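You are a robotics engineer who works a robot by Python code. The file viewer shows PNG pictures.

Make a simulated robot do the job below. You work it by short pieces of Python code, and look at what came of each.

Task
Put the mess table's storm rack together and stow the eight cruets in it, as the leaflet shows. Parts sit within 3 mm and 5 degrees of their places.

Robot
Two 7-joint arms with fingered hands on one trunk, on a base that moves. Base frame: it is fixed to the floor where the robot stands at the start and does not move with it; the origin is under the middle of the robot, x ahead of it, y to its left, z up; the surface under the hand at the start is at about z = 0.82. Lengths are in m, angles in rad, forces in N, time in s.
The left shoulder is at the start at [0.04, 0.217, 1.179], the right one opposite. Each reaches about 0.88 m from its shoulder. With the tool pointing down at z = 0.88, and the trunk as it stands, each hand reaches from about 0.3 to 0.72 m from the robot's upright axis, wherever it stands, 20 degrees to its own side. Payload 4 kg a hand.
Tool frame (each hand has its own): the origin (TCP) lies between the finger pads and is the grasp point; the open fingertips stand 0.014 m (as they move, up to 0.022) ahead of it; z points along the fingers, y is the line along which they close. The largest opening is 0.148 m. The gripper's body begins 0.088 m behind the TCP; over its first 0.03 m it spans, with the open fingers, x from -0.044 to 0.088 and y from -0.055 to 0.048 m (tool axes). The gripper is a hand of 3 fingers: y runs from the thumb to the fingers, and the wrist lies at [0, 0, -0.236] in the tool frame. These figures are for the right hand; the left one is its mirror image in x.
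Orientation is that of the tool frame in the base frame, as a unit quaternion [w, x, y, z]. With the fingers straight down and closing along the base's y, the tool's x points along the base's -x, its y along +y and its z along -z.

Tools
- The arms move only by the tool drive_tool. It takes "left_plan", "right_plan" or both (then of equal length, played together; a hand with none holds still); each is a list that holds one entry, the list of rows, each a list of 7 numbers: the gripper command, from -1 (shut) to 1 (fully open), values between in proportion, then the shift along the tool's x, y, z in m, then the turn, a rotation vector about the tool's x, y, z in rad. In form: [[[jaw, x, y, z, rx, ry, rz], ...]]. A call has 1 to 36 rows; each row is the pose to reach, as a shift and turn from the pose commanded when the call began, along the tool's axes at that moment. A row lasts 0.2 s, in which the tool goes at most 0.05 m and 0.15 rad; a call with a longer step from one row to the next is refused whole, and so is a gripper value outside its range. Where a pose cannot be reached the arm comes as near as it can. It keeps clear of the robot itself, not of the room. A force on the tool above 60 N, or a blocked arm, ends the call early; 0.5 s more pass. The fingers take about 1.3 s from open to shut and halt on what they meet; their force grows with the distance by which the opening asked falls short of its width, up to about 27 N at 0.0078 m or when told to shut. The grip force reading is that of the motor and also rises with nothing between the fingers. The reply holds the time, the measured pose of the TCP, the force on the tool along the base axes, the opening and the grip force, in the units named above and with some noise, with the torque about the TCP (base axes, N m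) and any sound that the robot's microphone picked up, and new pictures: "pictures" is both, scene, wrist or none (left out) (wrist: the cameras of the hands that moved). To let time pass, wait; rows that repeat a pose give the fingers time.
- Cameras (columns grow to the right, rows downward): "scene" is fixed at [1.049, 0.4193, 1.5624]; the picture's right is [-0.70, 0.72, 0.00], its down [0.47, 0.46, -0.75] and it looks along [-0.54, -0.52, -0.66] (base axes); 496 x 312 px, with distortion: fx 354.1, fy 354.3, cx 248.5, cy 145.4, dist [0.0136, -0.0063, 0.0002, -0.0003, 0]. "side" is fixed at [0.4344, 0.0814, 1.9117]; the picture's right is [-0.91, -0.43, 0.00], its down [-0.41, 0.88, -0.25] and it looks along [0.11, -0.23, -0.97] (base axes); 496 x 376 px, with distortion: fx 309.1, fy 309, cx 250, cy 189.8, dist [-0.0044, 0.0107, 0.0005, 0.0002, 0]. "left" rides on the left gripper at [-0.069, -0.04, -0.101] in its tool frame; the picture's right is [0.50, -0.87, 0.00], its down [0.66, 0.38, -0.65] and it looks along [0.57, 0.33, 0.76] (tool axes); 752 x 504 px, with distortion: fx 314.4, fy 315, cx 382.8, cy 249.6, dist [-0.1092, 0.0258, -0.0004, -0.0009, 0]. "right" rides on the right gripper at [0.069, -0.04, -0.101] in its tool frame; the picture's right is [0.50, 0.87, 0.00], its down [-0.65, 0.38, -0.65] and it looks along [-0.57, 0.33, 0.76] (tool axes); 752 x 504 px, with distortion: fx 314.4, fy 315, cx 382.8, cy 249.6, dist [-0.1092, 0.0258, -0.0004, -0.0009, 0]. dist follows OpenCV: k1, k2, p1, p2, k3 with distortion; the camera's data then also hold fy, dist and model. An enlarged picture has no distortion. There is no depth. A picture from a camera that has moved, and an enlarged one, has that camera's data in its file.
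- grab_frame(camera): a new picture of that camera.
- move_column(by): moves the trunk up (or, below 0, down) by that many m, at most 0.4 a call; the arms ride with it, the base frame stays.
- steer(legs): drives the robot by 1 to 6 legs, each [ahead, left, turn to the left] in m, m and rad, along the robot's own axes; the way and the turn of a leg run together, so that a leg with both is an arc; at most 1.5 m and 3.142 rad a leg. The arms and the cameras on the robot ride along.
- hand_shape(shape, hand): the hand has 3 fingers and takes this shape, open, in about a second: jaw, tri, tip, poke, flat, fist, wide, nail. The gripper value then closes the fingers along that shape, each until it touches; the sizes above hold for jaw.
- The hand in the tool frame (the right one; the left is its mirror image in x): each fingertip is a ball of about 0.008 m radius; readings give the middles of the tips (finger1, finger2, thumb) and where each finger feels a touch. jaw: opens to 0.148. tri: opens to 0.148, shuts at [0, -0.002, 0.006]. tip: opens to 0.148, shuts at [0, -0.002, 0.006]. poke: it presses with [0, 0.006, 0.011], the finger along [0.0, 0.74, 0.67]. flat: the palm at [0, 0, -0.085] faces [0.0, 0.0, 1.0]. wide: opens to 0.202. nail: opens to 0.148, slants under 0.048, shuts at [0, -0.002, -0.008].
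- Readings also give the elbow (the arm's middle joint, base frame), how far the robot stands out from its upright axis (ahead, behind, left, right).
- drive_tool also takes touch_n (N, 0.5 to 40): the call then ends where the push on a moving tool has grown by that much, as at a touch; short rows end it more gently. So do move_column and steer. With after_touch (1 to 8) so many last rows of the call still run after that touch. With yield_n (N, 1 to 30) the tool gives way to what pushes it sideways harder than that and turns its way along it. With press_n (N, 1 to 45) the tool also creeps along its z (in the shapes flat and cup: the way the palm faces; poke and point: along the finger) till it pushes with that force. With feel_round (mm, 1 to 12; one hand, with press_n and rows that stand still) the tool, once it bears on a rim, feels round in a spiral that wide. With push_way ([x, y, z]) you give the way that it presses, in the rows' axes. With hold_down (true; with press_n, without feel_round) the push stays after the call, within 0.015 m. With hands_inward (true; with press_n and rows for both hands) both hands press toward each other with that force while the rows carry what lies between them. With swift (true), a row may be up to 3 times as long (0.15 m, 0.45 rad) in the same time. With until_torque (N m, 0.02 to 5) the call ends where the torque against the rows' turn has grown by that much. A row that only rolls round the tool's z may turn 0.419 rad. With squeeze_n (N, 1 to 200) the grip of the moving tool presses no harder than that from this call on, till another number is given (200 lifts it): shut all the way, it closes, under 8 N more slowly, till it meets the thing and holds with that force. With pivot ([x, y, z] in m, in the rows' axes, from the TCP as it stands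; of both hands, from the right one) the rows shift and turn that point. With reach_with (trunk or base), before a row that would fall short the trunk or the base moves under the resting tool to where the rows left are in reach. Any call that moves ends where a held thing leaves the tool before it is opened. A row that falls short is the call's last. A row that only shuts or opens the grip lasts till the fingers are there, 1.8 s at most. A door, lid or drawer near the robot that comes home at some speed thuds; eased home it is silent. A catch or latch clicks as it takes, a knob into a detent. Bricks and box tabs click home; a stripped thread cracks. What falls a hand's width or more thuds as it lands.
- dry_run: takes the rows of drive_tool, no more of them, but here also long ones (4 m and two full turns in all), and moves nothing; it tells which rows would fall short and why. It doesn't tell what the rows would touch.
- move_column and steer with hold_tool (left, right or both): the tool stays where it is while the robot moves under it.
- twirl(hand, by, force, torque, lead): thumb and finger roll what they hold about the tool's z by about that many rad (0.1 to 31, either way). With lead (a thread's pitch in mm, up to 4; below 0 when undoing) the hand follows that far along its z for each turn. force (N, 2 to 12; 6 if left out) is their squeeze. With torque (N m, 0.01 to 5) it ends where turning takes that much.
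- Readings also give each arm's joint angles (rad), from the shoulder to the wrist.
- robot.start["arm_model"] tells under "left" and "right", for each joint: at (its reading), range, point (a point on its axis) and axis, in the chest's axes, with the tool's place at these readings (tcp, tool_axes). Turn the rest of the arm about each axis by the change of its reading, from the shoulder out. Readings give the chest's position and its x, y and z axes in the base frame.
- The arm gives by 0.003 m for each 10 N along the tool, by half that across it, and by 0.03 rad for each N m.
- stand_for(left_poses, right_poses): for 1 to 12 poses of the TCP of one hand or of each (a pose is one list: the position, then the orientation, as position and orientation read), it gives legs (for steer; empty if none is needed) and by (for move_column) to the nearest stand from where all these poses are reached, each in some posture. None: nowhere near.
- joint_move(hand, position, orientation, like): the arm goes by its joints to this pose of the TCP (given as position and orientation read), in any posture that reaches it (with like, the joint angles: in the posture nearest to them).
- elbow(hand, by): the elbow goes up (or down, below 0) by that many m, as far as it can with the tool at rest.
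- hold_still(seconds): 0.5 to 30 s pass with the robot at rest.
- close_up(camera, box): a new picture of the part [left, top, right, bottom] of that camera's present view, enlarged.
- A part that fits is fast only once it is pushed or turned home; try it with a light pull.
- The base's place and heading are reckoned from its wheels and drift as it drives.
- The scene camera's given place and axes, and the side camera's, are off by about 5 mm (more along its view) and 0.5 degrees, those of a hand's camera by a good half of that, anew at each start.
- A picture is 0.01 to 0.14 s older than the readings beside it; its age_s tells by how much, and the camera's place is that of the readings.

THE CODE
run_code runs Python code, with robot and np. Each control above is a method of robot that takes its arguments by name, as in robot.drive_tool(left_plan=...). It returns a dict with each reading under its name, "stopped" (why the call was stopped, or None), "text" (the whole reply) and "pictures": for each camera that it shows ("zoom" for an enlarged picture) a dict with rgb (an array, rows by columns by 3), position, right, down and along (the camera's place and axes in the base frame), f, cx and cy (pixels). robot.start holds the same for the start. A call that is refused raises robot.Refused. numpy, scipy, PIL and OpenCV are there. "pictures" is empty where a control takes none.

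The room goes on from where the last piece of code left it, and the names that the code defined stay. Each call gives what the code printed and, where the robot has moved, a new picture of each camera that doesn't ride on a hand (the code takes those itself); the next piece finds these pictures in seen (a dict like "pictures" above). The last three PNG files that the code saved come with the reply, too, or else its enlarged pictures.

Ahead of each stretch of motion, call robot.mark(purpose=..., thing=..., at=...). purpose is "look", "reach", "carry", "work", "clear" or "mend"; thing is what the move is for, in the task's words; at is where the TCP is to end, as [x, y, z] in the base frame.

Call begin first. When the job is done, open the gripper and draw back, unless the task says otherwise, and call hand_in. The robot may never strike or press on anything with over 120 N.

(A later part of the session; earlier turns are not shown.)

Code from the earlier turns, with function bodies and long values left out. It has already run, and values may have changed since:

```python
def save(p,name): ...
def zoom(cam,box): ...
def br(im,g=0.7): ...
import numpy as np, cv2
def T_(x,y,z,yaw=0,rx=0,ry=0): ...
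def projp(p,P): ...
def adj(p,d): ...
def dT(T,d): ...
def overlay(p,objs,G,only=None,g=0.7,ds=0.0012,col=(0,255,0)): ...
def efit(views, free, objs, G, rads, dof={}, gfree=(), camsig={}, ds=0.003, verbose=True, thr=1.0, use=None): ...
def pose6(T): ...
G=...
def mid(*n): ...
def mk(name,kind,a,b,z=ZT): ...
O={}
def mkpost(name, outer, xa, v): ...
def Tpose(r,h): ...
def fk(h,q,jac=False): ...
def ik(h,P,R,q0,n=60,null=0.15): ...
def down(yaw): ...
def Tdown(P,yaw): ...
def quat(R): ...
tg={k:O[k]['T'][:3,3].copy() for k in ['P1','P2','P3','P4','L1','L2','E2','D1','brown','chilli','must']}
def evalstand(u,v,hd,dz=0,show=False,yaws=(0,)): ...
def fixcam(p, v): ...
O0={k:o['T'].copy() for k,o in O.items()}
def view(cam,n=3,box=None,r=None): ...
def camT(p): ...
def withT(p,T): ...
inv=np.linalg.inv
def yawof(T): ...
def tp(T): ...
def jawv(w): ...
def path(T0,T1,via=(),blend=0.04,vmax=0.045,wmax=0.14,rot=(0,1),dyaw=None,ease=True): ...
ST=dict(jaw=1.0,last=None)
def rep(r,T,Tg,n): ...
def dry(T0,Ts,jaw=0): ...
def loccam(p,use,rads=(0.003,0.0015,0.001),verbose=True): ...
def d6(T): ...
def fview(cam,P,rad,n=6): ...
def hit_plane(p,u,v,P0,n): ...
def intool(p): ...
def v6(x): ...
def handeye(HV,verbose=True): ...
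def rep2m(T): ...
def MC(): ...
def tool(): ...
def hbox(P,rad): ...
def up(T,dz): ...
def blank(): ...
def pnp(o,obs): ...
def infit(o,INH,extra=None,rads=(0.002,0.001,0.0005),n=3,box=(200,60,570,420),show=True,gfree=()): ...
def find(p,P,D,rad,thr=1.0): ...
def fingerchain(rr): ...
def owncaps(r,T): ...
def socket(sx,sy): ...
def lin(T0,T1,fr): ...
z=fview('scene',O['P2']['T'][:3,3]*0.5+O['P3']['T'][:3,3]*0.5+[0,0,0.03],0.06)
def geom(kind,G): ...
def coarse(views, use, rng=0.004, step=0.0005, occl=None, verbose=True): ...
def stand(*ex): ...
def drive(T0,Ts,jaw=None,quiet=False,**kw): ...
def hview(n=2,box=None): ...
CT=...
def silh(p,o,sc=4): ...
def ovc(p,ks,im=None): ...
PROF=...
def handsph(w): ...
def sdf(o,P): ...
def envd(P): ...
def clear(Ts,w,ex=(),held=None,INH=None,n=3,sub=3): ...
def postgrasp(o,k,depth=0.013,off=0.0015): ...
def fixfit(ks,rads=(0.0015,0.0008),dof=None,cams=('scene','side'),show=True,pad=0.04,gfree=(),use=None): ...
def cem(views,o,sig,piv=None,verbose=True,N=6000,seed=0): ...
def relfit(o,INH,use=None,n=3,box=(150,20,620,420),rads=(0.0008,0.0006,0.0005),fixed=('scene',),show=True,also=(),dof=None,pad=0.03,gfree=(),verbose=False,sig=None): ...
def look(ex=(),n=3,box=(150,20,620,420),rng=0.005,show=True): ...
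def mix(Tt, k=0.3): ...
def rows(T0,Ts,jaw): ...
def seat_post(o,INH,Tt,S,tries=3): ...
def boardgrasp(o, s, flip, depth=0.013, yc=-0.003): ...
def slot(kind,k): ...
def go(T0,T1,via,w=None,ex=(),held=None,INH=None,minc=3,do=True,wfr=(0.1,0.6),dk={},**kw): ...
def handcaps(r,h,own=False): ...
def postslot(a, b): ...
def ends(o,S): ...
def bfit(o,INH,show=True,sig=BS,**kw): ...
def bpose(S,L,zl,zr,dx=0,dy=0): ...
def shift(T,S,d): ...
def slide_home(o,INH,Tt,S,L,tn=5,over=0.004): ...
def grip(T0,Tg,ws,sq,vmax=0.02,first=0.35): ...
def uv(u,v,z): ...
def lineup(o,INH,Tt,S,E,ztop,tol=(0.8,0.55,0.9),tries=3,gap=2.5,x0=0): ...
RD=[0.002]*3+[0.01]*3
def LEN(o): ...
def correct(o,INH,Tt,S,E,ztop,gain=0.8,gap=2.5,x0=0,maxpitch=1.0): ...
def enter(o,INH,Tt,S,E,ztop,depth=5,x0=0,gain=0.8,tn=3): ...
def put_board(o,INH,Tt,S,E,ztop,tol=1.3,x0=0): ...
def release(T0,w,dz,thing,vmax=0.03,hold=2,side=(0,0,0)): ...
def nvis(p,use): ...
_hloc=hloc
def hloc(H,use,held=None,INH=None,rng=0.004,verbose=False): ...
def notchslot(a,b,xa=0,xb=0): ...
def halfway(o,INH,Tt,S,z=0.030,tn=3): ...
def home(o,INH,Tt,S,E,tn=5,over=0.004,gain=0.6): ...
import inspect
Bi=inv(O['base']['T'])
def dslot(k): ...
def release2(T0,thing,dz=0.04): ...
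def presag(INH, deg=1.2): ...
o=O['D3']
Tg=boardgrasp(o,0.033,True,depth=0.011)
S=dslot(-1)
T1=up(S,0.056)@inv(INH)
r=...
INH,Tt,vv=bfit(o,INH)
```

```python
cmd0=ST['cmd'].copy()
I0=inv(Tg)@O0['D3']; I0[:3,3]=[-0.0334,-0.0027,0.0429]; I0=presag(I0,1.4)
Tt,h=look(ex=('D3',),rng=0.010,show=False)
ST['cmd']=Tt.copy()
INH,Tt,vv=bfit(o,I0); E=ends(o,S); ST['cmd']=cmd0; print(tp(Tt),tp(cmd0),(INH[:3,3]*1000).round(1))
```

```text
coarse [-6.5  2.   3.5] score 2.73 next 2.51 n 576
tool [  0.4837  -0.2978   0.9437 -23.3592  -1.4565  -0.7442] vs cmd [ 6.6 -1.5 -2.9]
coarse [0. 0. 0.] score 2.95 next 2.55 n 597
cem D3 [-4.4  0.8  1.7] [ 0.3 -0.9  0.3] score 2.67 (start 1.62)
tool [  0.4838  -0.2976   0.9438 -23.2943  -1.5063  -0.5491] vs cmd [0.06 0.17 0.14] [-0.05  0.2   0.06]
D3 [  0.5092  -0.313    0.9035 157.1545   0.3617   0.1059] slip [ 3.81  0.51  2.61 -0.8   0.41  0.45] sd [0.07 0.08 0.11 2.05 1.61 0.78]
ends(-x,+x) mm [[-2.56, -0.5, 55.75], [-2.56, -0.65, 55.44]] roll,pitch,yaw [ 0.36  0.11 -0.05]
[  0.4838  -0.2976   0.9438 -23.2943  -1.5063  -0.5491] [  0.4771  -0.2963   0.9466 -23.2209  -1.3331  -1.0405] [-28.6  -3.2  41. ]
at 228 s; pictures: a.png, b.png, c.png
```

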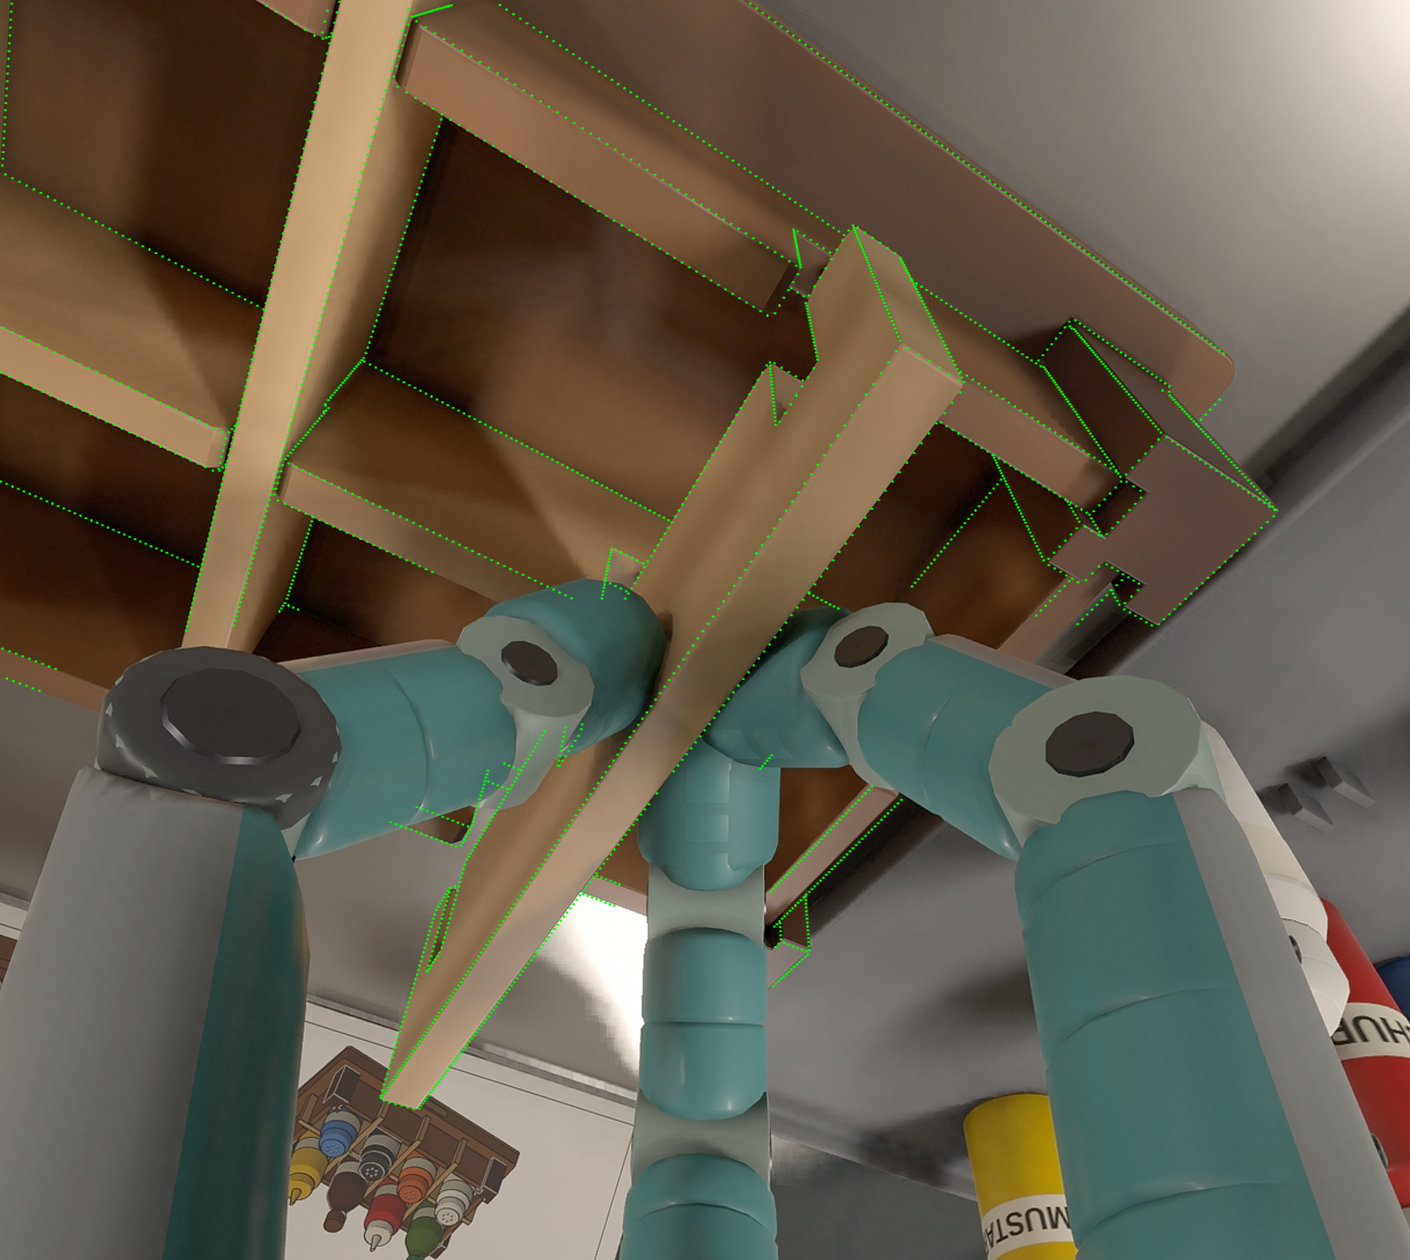

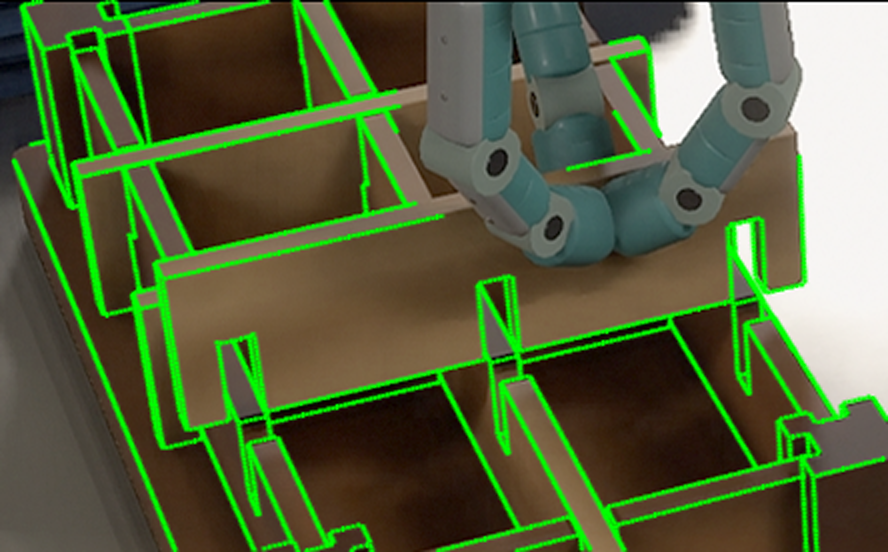

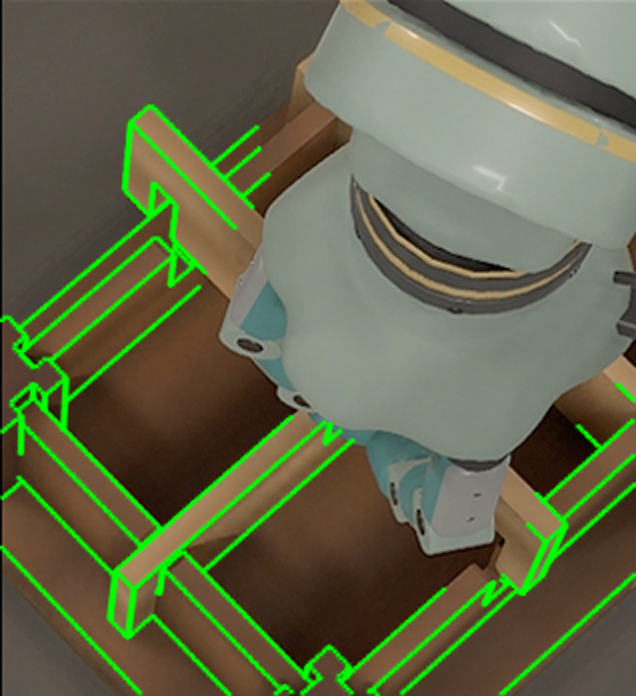

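```python
S2=S@T_(-0.0003,-0.0003,0,0)
INH,Tt,E=halfway(o,INH,Tt,S2); E=ends(o,S)
if abs(E[:,0]).max()<1.0 and abs(E[:,1]).max()<1.2 and abs(E[:,2].mean()-30)<2.5:
    INH,Tt,E=home(o,INH,Tt,S,E,tn=3,over=0.0005)
else: blank()
```

```text
t=229.5 n=6 stop=None tool=[  0.4823  -0.2969   0.919  -23.2355  -0.906   -0.8403] err=[0.7 0.4 0.7] [ 0.23 -0.25  0.  ] F=[0.0, 0.3, -1.1] M=[0.02, 0.01, 0.0] w=0.02 gf=24.7
   ['right_touch: [-, -, [-0.0001, -0.007, 0.0034]]', "right joints allow a turn about the tool's z of: [1.047, -4.887]"]
   q [1.225, 1.548, -1.37, 2.042, -2.197, 1.724, 1.948] tips [[0.0059, 0.0049, 0.0007], [-0.0048, 0.0048, -0.0001], [0.0001, -0.0132, 0.0029]]
coarse [ 0.  -1.5 -2.5] score 2.81 next 2.55 n 551
cem D3 [ 0.   0.1 -0.4] [ 0. -0. -0.] score 2.80 (start 2.76)
tool [  0.4815  -0.2962   0.9207 -23.1352  -0.9249  -0.8636] vs cmd [-0.04  1.07  2.36] [ 0.21 -0.27  0.11]
D3 [  0.5074  -0.3111   0.8797 157.2115  -0.1789   0.2458] slip [-0.21 -0.08 -0.62  0.11  0.08 -0.1 ] sd [0.08 0.08 0.11 2.15 1.7  0.84]
ends(-x,+x) mm [[0.11, -1.32, 32.17], [0.11, -1.31, 31.45]] roll,pitch,yaw [-0.18  0.25  0.  ]
ends(-x,+x) mm [[-0.19, -1.62, 32.17], [-0.19, -1.61, 31.45]] roll,pitch,yaw [-0.18  0.25  0.  ]
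at 229 s; pictures: scene, side, a.png
```

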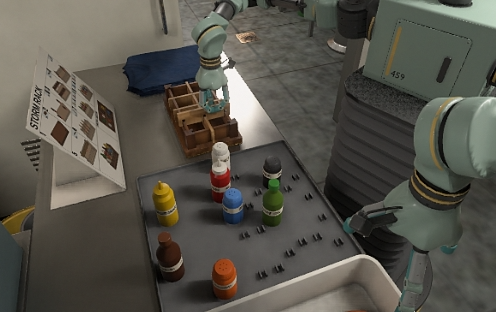

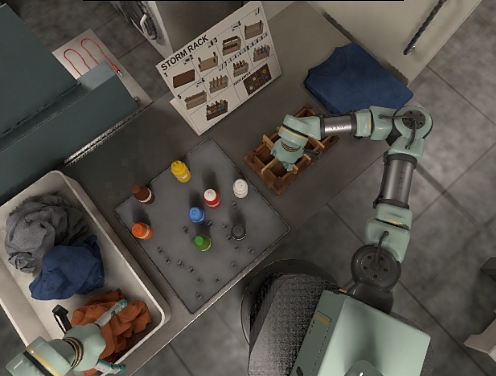

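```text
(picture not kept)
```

```python
INH,Tt,E=home(o,INH,Tt,S,E,tn=3,over=0.0005,gain=0.85)
```

```text
t=231.7 n=9 stop=stopped in row 9 (right hand): the force on the tool changed by as much as was asked; the commanded pose now lies on the row's line, as far along as the tool got tool=[  0.4805  -0.2981   0.8904 -23.2586  -0.8457  -0.9731] err=[-0.3 -0.7  2.1] [ 0.08 -0.11 -0.12] F=[-0.3, -0.3, -0.2] M=[0.0, 0.01, 0.02] w=0.02 gf=23.5
   ['right_touch: [-, [-0.0262, 0.0144, -0.0018], [0.0002, -0.0081, 0.0021]]', "right joints allow a turn about the tool's z of: [0.873, -4.887]", "stopped in row 9 (right hand): the force on the tool changed by as much as was asked; the commanded pose now lies on the row's line, as far along as the tool got"]
   q [1.164, 1.538, -1.401, 2.03, -2.197, 1.616, 2.002] tips [[0.0059, 0.0049, 0.0007], [-0.0048, 0.0048, -0.0001], [0.0001, -0.0132, 0.0029]]
coarse [ 0.  -1.5 -2. ] score 2.68 next 2.25 n 496
cem D3 [-0.3 -0.1  0.1] [-0.2 -0.4 -0.1] score 2.89 (start 2.77)
tool [  0.4808  -0.2967   0.892  -23.2312  -1.0915  -0.8029] vs cmd [0.27 1.44 1.54] [-0.25  0.17  0.03]
D3 [  0.5066  -0.3119   0.8513 157.1079  -0.0109   0.7294] slip [-0.1   0.2   0.38 -0.01  0.47 -0.01] sd [0.09 0.1  0.12 2.59 1.91 0.99]
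ends(-x,+x) mm [[0.22, -0.4, 4.56], [0.21, -0.69, 2.43]] roll,pitch,yaw [-0.01  0.73 -0.1 ]
at 232 s; pictures: scene, side, a.png, b.png, c.png
```

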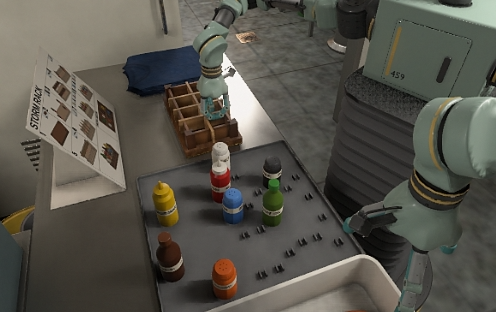

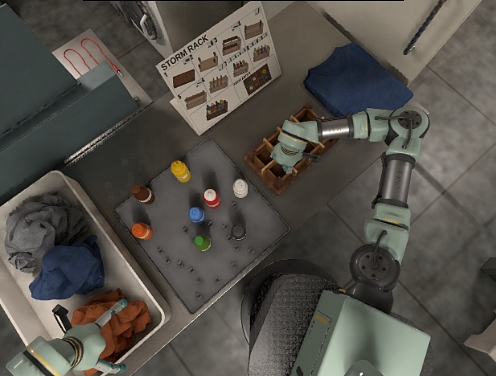

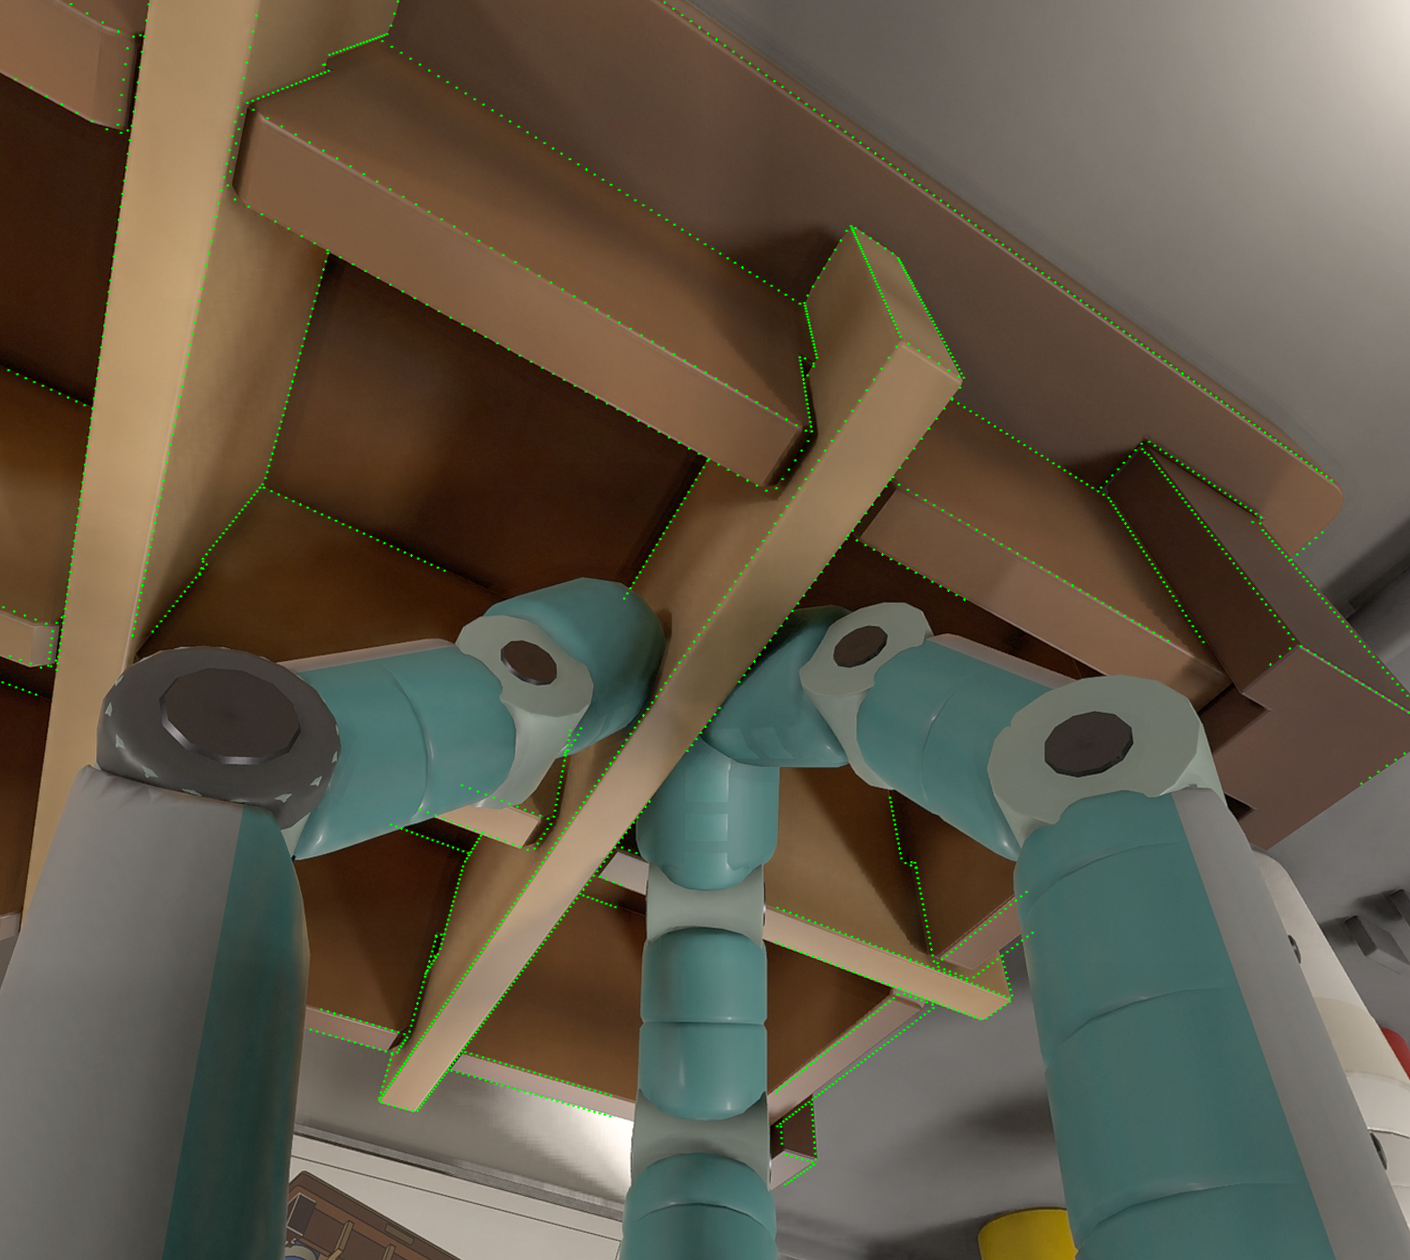

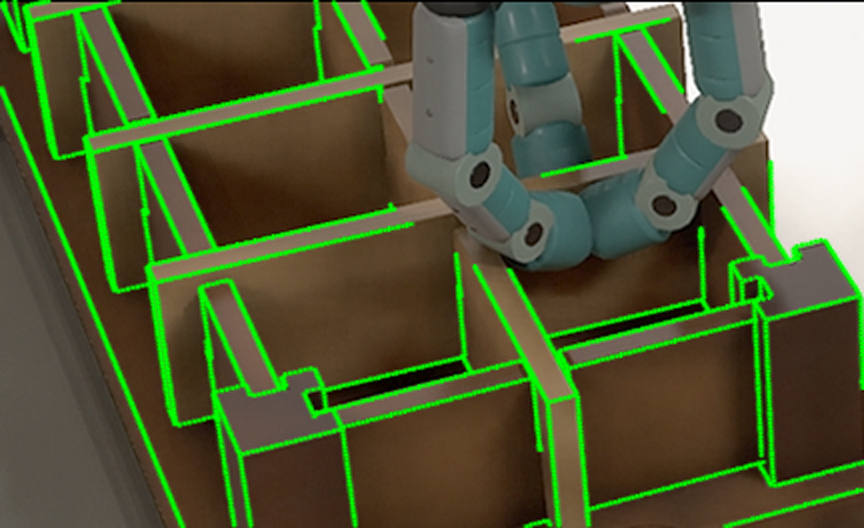

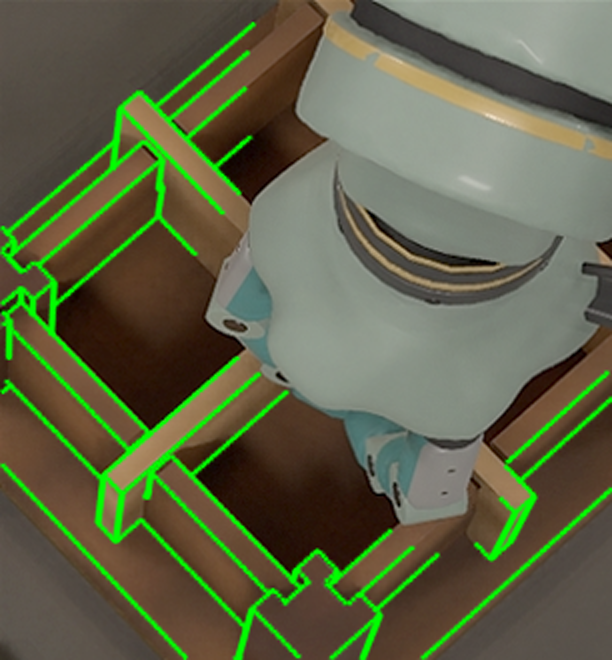

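```python
Z=[0.003,0.007,0.015,0.028,0.038,0.042]; W=[0.011,0.017,0.021,0.026,0.030,0.030]
print(clear([up(Tt,z) for z in Z],np.array(W),ex=('D3',),n=4))
robot.mark(purpose='clear',thing='cross divider',at=up(Tt,0.042)[:3,3].tolist())
r=drive(Tt,[up(Tt,z) for z in Z],[jawv(w) for w in W],quiet=True,squeeze_n=200)
o['T']=S.copy()
Tt,h=look(rng=0.006)
ks=['D1','D2','D3','L1','L2','SP','E1','E2']
vv=fixfit(ks,dof={k:RD for k in ks})
for k in ks: print(k, (Bi@O[k]['T'])[:3,3].round(4)*1000, pose6(Bi@O[k]['T'])[3:].round(2))
```

```text
[(-3.2, 'SP', 'f2tip@0'), (1.5, 'L2', 'f1tip@0'), (22.7, 'P3', 'f1mid@0'), (25.9, 'D2', 'thmid@0')]
coarse [-0.5  1.  -0.5] score 3.11 next 2.64 n 773
tool [  0.4814  -0.2981   0.934  -23.24    -0.9232  -0.9181] vs cmd [ 0.7 -1.4  0.1]
D1/scene n179 0.07 | D1/side n25 0.08 | D2/scene n175 0.08 | D2/side n72 0.08 | D3/scene n296 0.07 | D3/side n143 0.10 | L1/scene n253 0.10 | L1/side n121 0.09 | L2/scene n119 0.14 | L2/side n136 0.10 | SP/scene n336 0.08 | SP/side n152 0.08 | E1/scene n94 0.05 | E2/scene n165 0.11 | E2/side n157 0.08
D1 [69.   0.8  0.3] [-89.94  -0.06  -0.08]
D2 [1.  0.3 0.3] [-90.15   0.2   -0.07]
D3 [-67.1  -0.5   0.6] [-89.89   0.17   0.08]
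L1 [ 0.8 68.3  0.5] [0.35 0.62 0.04]
L2 [  1.4 -68.    0.3] [ 0.35 -0.2   0.13]
SP [ 0.5 -0.1  0.6] [ 0.24 -0.08 -0.03]
E1 [136.6   0.4   0.6] [-89.86   0.22  -0.12]
E2 [-135.9   -0.6    0.6] [-89.73  -0.59  -0.09]
at 233 s; pictures: scene, side, a.png, b.png, c.png
```

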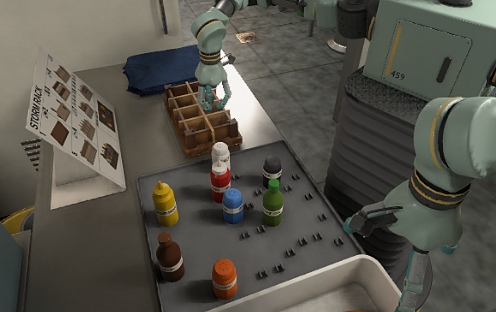

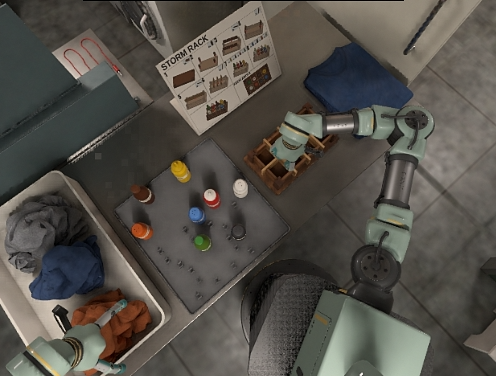

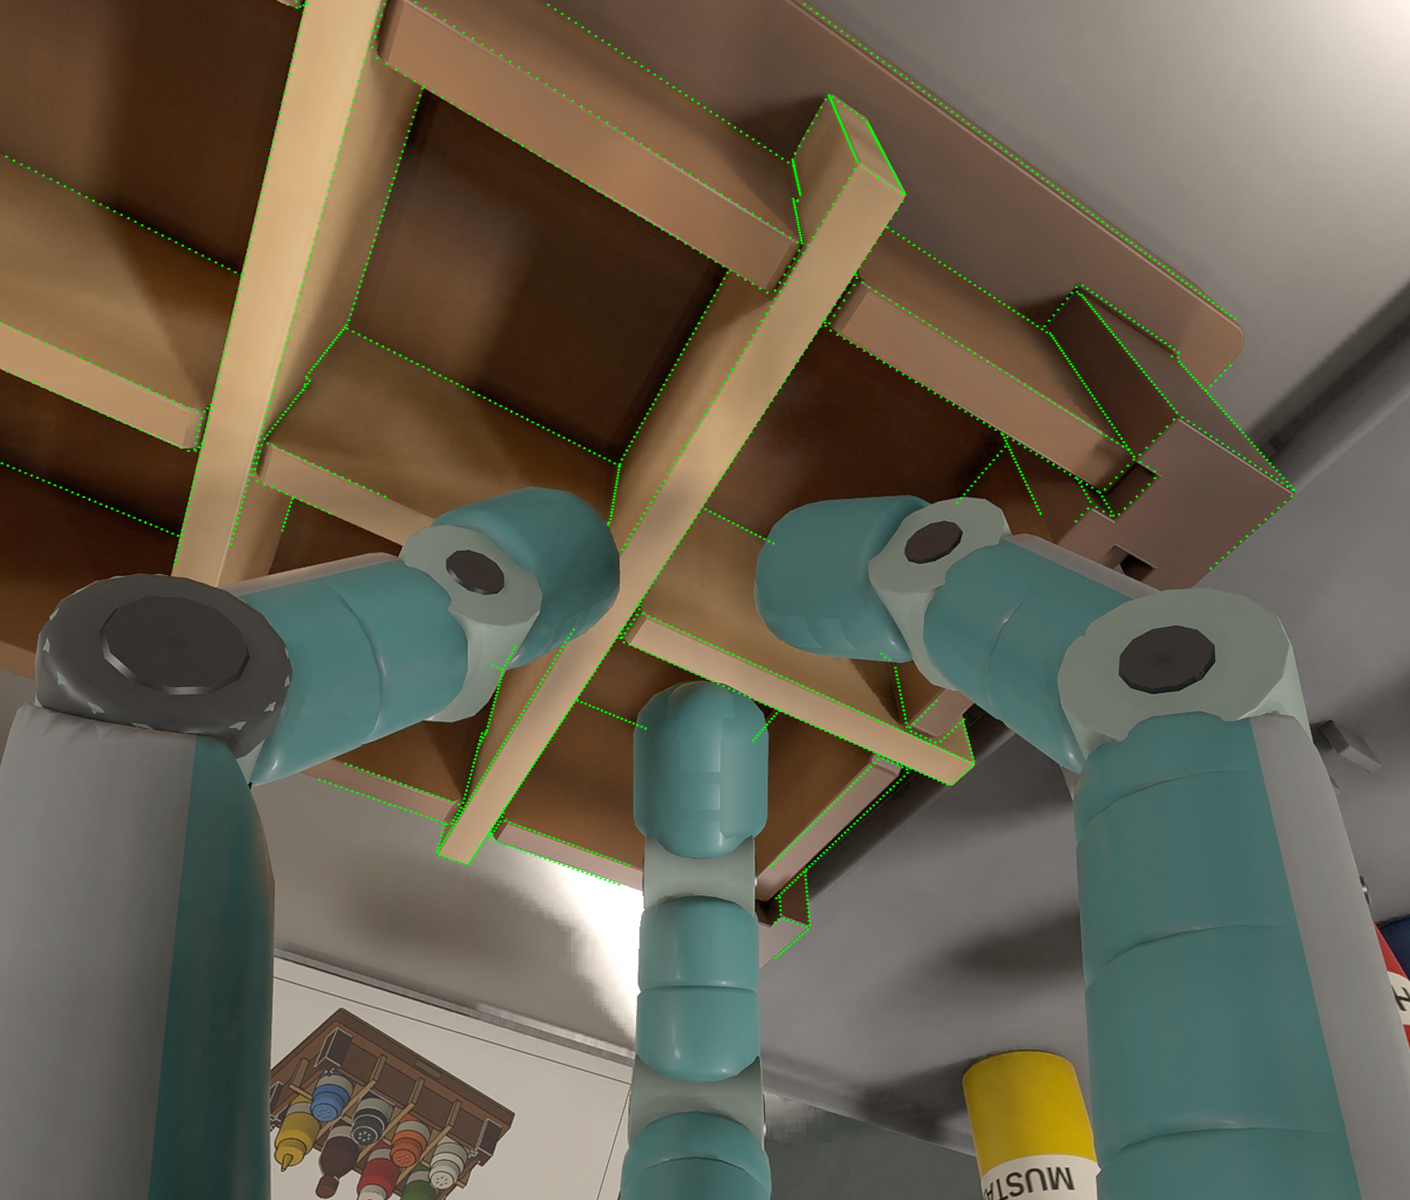

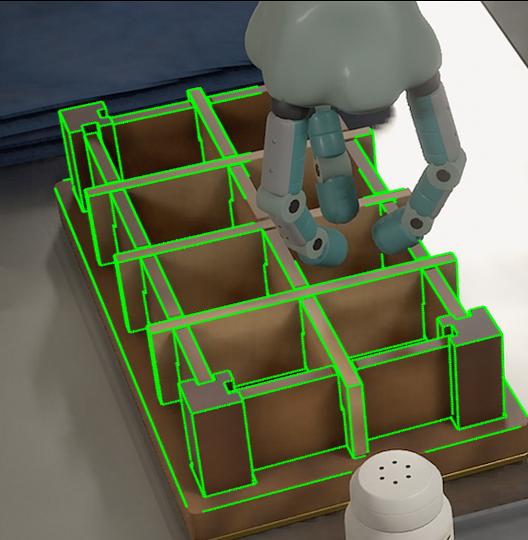

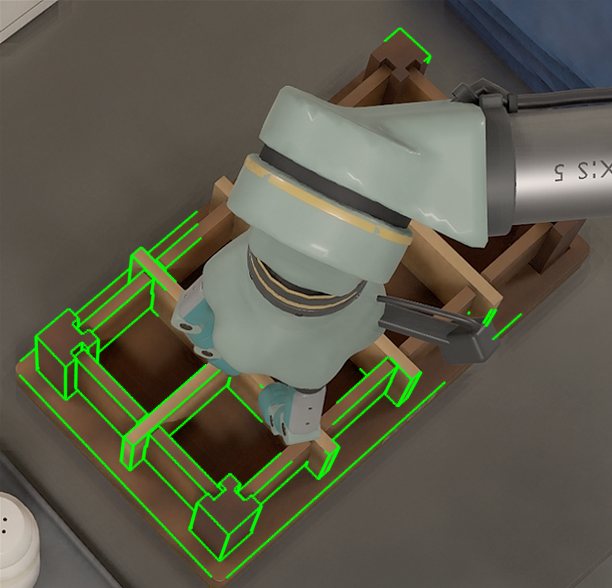

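```python
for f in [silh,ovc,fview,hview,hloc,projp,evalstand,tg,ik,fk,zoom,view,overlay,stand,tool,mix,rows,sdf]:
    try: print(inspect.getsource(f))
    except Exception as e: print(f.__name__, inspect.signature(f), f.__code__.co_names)
print(PROF); print({k:(v.shape if hasattr(v,'shape') else v) for k,v in h.items()}); print(CT); print(O['oil'].keys())
am=robot.start['arm_model']['right']; print([(j['range']) for j in am['joints']] if 'joints' in am else am)
z=robot.close_up(camera='side',box=[185,55,285,135])['pictures']['zoom']; save(z['rgb'],'a.png')
```

```text
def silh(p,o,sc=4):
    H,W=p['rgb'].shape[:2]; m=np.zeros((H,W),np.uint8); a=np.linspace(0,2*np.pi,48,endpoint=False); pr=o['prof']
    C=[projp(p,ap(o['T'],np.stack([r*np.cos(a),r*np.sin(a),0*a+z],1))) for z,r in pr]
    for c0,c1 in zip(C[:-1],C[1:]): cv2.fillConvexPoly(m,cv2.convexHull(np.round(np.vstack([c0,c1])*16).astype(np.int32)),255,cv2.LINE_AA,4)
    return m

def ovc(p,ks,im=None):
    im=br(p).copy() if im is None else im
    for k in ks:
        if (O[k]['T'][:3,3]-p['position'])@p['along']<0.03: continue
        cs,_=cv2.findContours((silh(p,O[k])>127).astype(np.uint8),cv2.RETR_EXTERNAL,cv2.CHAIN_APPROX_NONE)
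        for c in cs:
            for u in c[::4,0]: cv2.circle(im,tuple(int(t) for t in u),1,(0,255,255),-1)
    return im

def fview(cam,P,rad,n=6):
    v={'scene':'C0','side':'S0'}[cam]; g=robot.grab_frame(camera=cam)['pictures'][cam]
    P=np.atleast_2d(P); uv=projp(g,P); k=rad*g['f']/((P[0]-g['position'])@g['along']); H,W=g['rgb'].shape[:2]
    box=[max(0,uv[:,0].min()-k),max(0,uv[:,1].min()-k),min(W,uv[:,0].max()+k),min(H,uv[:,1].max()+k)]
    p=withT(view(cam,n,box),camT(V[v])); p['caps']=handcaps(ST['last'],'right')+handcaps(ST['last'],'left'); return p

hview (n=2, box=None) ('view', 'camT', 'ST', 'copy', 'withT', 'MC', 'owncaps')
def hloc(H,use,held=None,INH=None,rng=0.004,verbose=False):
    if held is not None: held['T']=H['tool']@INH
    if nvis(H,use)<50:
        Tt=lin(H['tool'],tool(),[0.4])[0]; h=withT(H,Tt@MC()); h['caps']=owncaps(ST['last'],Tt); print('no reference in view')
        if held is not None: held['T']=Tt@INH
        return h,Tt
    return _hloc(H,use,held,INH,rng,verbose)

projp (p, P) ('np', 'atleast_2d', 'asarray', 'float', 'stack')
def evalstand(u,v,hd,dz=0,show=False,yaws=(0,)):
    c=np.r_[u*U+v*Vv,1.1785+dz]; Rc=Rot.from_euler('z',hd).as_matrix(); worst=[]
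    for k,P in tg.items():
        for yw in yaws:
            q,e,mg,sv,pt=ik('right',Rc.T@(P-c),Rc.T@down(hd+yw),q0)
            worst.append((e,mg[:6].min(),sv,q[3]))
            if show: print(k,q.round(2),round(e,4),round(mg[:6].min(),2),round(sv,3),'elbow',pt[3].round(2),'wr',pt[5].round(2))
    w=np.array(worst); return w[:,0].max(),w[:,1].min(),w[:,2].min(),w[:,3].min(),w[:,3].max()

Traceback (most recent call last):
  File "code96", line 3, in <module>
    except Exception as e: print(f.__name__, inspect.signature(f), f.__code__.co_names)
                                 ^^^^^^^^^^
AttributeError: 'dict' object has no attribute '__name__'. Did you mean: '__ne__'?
at 233 s; pictures: none, as the robot has not moved
```

```python
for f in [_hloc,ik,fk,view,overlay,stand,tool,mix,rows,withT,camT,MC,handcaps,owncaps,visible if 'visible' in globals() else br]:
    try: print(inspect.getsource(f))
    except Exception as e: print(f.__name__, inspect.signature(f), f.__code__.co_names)
print(PROF); print({k:(v.shape if hasattr(v,'shape') else type(v)) for k,v in h.items()}); print(CT); print(O['oil'].keys())
am=robot.start['arm_model']['right']; print(am)
z=robot.close_up(camera='side',box=[205,55,285,125])['pictures']['zoom']; save(z['rgb'],'a.png')
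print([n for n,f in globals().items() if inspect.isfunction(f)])
```

```text
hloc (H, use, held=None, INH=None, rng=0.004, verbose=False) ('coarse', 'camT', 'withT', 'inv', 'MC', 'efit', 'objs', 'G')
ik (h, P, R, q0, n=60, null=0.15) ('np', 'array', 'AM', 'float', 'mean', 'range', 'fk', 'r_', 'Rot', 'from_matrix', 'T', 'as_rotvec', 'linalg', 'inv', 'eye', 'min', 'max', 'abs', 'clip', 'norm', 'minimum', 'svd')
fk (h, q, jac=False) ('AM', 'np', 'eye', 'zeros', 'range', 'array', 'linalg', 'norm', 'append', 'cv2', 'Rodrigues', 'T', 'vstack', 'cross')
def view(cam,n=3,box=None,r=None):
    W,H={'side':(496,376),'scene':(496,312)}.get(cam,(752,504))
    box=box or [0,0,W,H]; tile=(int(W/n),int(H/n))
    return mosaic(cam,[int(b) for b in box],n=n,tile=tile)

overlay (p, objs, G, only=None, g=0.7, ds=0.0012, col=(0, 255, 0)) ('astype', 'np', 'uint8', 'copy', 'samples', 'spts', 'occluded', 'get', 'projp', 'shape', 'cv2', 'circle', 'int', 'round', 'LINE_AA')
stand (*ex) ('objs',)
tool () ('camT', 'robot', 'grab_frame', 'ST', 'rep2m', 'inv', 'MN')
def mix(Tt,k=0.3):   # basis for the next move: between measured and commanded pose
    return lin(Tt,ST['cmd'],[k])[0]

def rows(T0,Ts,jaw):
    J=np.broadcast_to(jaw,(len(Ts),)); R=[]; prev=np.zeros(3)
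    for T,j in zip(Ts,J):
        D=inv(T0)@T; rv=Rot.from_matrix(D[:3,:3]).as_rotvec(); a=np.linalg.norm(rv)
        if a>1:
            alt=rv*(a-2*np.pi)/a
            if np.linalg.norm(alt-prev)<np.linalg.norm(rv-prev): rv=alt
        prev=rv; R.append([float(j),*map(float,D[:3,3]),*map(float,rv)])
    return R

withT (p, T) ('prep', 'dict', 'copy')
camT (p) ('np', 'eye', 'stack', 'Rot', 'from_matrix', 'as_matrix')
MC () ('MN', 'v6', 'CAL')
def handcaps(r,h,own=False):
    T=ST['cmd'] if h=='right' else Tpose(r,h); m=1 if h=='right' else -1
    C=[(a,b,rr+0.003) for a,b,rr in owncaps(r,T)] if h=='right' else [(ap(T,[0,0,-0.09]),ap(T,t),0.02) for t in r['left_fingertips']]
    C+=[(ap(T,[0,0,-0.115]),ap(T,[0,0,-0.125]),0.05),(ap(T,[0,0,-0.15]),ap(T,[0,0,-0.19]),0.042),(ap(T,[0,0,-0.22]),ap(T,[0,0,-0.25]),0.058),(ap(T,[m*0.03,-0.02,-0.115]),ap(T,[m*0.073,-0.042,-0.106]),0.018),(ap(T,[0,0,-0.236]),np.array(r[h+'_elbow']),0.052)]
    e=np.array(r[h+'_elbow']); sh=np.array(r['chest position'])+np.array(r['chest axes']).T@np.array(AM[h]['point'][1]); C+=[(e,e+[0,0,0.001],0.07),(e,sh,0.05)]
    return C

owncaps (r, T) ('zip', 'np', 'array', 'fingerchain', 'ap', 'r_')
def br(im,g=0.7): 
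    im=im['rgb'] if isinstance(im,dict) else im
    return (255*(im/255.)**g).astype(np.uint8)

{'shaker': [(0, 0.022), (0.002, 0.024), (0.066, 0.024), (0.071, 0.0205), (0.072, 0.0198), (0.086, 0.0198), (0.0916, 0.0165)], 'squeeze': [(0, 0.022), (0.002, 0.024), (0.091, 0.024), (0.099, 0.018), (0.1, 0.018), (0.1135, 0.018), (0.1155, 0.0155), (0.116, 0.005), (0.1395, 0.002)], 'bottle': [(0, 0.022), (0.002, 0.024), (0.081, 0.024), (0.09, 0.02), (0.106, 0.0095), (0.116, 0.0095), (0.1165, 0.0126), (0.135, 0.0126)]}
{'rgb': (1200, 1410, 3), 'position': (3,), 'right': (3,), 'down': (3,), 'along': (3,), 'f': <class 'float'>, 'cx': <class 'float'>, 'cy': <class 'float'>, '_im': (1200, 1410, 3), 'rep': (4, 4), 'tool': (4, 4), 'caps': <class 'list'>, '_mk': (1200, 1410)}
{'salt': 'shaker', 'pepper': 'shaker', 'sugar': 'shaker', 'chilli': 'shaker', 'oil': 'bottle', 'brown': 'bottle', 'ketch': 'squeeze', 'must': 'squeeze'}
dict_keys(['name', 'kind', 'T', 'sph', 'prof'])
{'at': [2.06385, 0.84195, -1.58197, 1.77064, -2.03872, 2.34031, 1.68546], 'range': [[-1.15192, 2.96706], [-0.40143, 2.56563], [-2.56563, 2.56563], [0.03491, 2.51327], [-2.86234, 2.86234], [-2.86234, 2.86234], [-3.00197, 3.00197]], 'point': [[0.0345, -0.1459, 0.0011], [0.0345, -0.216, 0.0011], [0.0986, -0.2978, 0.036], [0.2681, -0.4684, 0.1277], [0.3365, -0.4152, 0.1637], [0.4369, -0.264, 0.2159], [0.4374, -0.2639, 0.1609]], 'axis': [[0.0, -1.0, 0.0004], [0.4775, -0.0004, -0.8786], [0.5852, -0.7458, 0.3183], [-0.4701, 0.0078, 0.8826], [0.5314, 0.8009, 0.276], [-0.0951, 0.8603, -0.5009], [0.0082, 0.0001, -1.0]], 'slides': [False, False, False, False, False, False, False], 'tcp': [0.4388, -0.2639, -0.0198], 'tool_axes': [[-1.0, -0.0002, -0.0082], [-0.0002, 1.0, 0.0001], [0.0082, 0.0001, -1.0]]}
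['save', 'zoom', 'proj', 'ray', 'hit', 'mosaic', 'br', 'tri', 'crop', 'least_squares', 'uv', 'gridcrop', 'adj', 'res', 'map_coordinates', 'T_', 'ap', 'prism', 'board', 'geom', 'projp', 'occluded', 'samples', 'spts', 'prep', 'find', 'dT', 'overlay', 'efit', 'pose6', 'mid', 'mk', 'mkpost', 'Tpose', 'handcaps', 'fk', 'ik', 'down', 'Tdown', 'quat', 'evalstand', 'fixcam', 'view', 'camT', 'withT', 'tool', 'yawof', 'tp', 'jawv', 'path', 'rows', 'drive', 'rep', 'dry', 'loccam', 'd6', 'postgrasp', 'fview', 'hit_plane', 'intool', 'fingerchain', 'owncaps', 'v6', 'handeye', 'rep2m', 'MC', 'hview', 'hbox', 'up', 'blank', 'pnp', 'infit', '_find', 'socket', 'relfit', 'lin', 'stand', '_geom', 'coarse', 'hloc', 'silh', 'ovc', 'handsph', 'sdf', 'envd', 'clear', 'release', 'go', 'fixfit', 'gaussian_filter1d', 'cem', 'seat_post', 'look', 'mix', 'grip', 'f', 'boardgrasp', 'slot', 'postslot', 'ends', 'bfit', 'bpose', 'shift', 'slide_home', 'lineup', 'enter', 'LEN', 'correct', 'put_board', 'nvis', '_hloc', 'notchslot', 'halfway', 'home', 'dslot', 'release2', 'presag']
at 233 s; pictures: a.png
```

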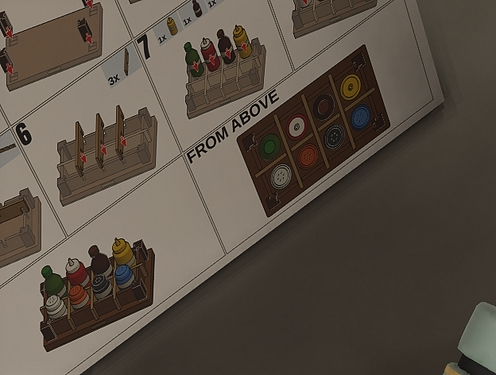

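```python
CELL={'oil':(-1.5,.5),'ketch':(-.5,.5),'brown':(.5,.5),'must':(1.5,.5),'salt':(-1.5,-.5),'chilli':(-.5,-.5),'pepper':(.5,-.5),'sugar':(1.5,-.5)}
def cell(k): 
    T=O['base']['T']@T_(CELL[k][0]*G['p']+0.0005,CELL[k][1]*G['q'],0,0); return T
GH={'shaker':0.078,'squeeze':0.1055,'bottle':0.124}
# shoulder-wrist distance against elbow angle
q=np.array(ST['last']['right_joint angles']); 
for q4 in (0.05,0.3,0.5,0.7,0.9,2.2,2.3,2.4,2.5):
    qq=q.copy(); qq[3]=q4; out=fk('right',qq); pt=out[2] if len(out)>2 else None
    print(q4,[np.shape(x) for x in out], np.linalg.norm(np.array(pt)[5]-np.array(pt)[1]).round(4) if pt is not None else None)
print(ST['last']['text'])
blank()
```

```text
0.05 [(3,), (3, 3), (7, 3)] 0.6443
0.3 [(3,), (3, 3), (7, 3)] 0.6449
0.5 [(3,), (3, 3), (7, 3)] 0.6383
0.7 [(3,), (3, 3), (7, 3)] 0.6254
0.9 [(3,), (3, 3), (7, 3)] 0.6064
2.2 [(3,), (3, 3), (7, 3)] 0.354
2.3 [(3,), (3, 3), (7, 3)] 0.3275
2.4 [(3,), (3, 3), (7, 3)] 0.3004
2.5 [(3,), (3, 3), (7, 3)] 0.2728
time: 233.5
left_position: [0.6915, 0.3782, 1.0908]
left_orientation: [0.0, 0.0, 1.0, 0.001]
left_ft_force: [0.2, 0.4, 0.1]
left_ft_torque: [0.0, 0.01, 0.05]
left_grip_width: 0.148
left_gripper_force: 0.1
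left_shape: jaw
left_fingertips: [[-0.0708, 0.0404, 0.0065], [0.071, 0.0412, 0.006], [-0.0002, -0.0822, 0.0052]]
left_joint angles: [1.883, 0.578, -1.684, 1.463, -2.0, 2.035, -1.368]
left_elbow: [0.4893, 0.5747, 1.2989]
right_position: [0.4817, -0.2992, 0.9332]
right_orientation: [0.01, 0.201, 0.979, -0.006]
right_ft_force: [-0.4, -0.5, 0.5]
right_ft_torque: [0.01, 0.0, -0.03]
right_grip_width: 0.0282
right_gripper_force: 0.0
right_shape: jaw
right_fingertips: [[0.017, 0.0096, 0.0045], [-0.0164, 0.0098, 0.0044], [0.0006, -0.0208, 0.0049]]
right_joint angles: [1.229, 1.557, -1.328, 2.047, -2.197, 1.775, 1.918]
right_elbow: [0.2148, -0.3948, 1.1973]
right joints allow a turn about the tool's z of: [1.047, -4.887]
trunk travel left (down, up): [-0.372, 0.133]
robot x, y, heading: [0.1385, 0.1849, 0.0]
stands out: [0.645, 0.276, 0.461, 0.648]
chest position: [0.1459, 0.1825, 1.2007]
chest axes: [[1.0, -0.001, -0.0038], [0.001, 1.0, 0.0013], [0.0038, -0.0013, 1.0]]
at 233 s; pictures: a.png
```

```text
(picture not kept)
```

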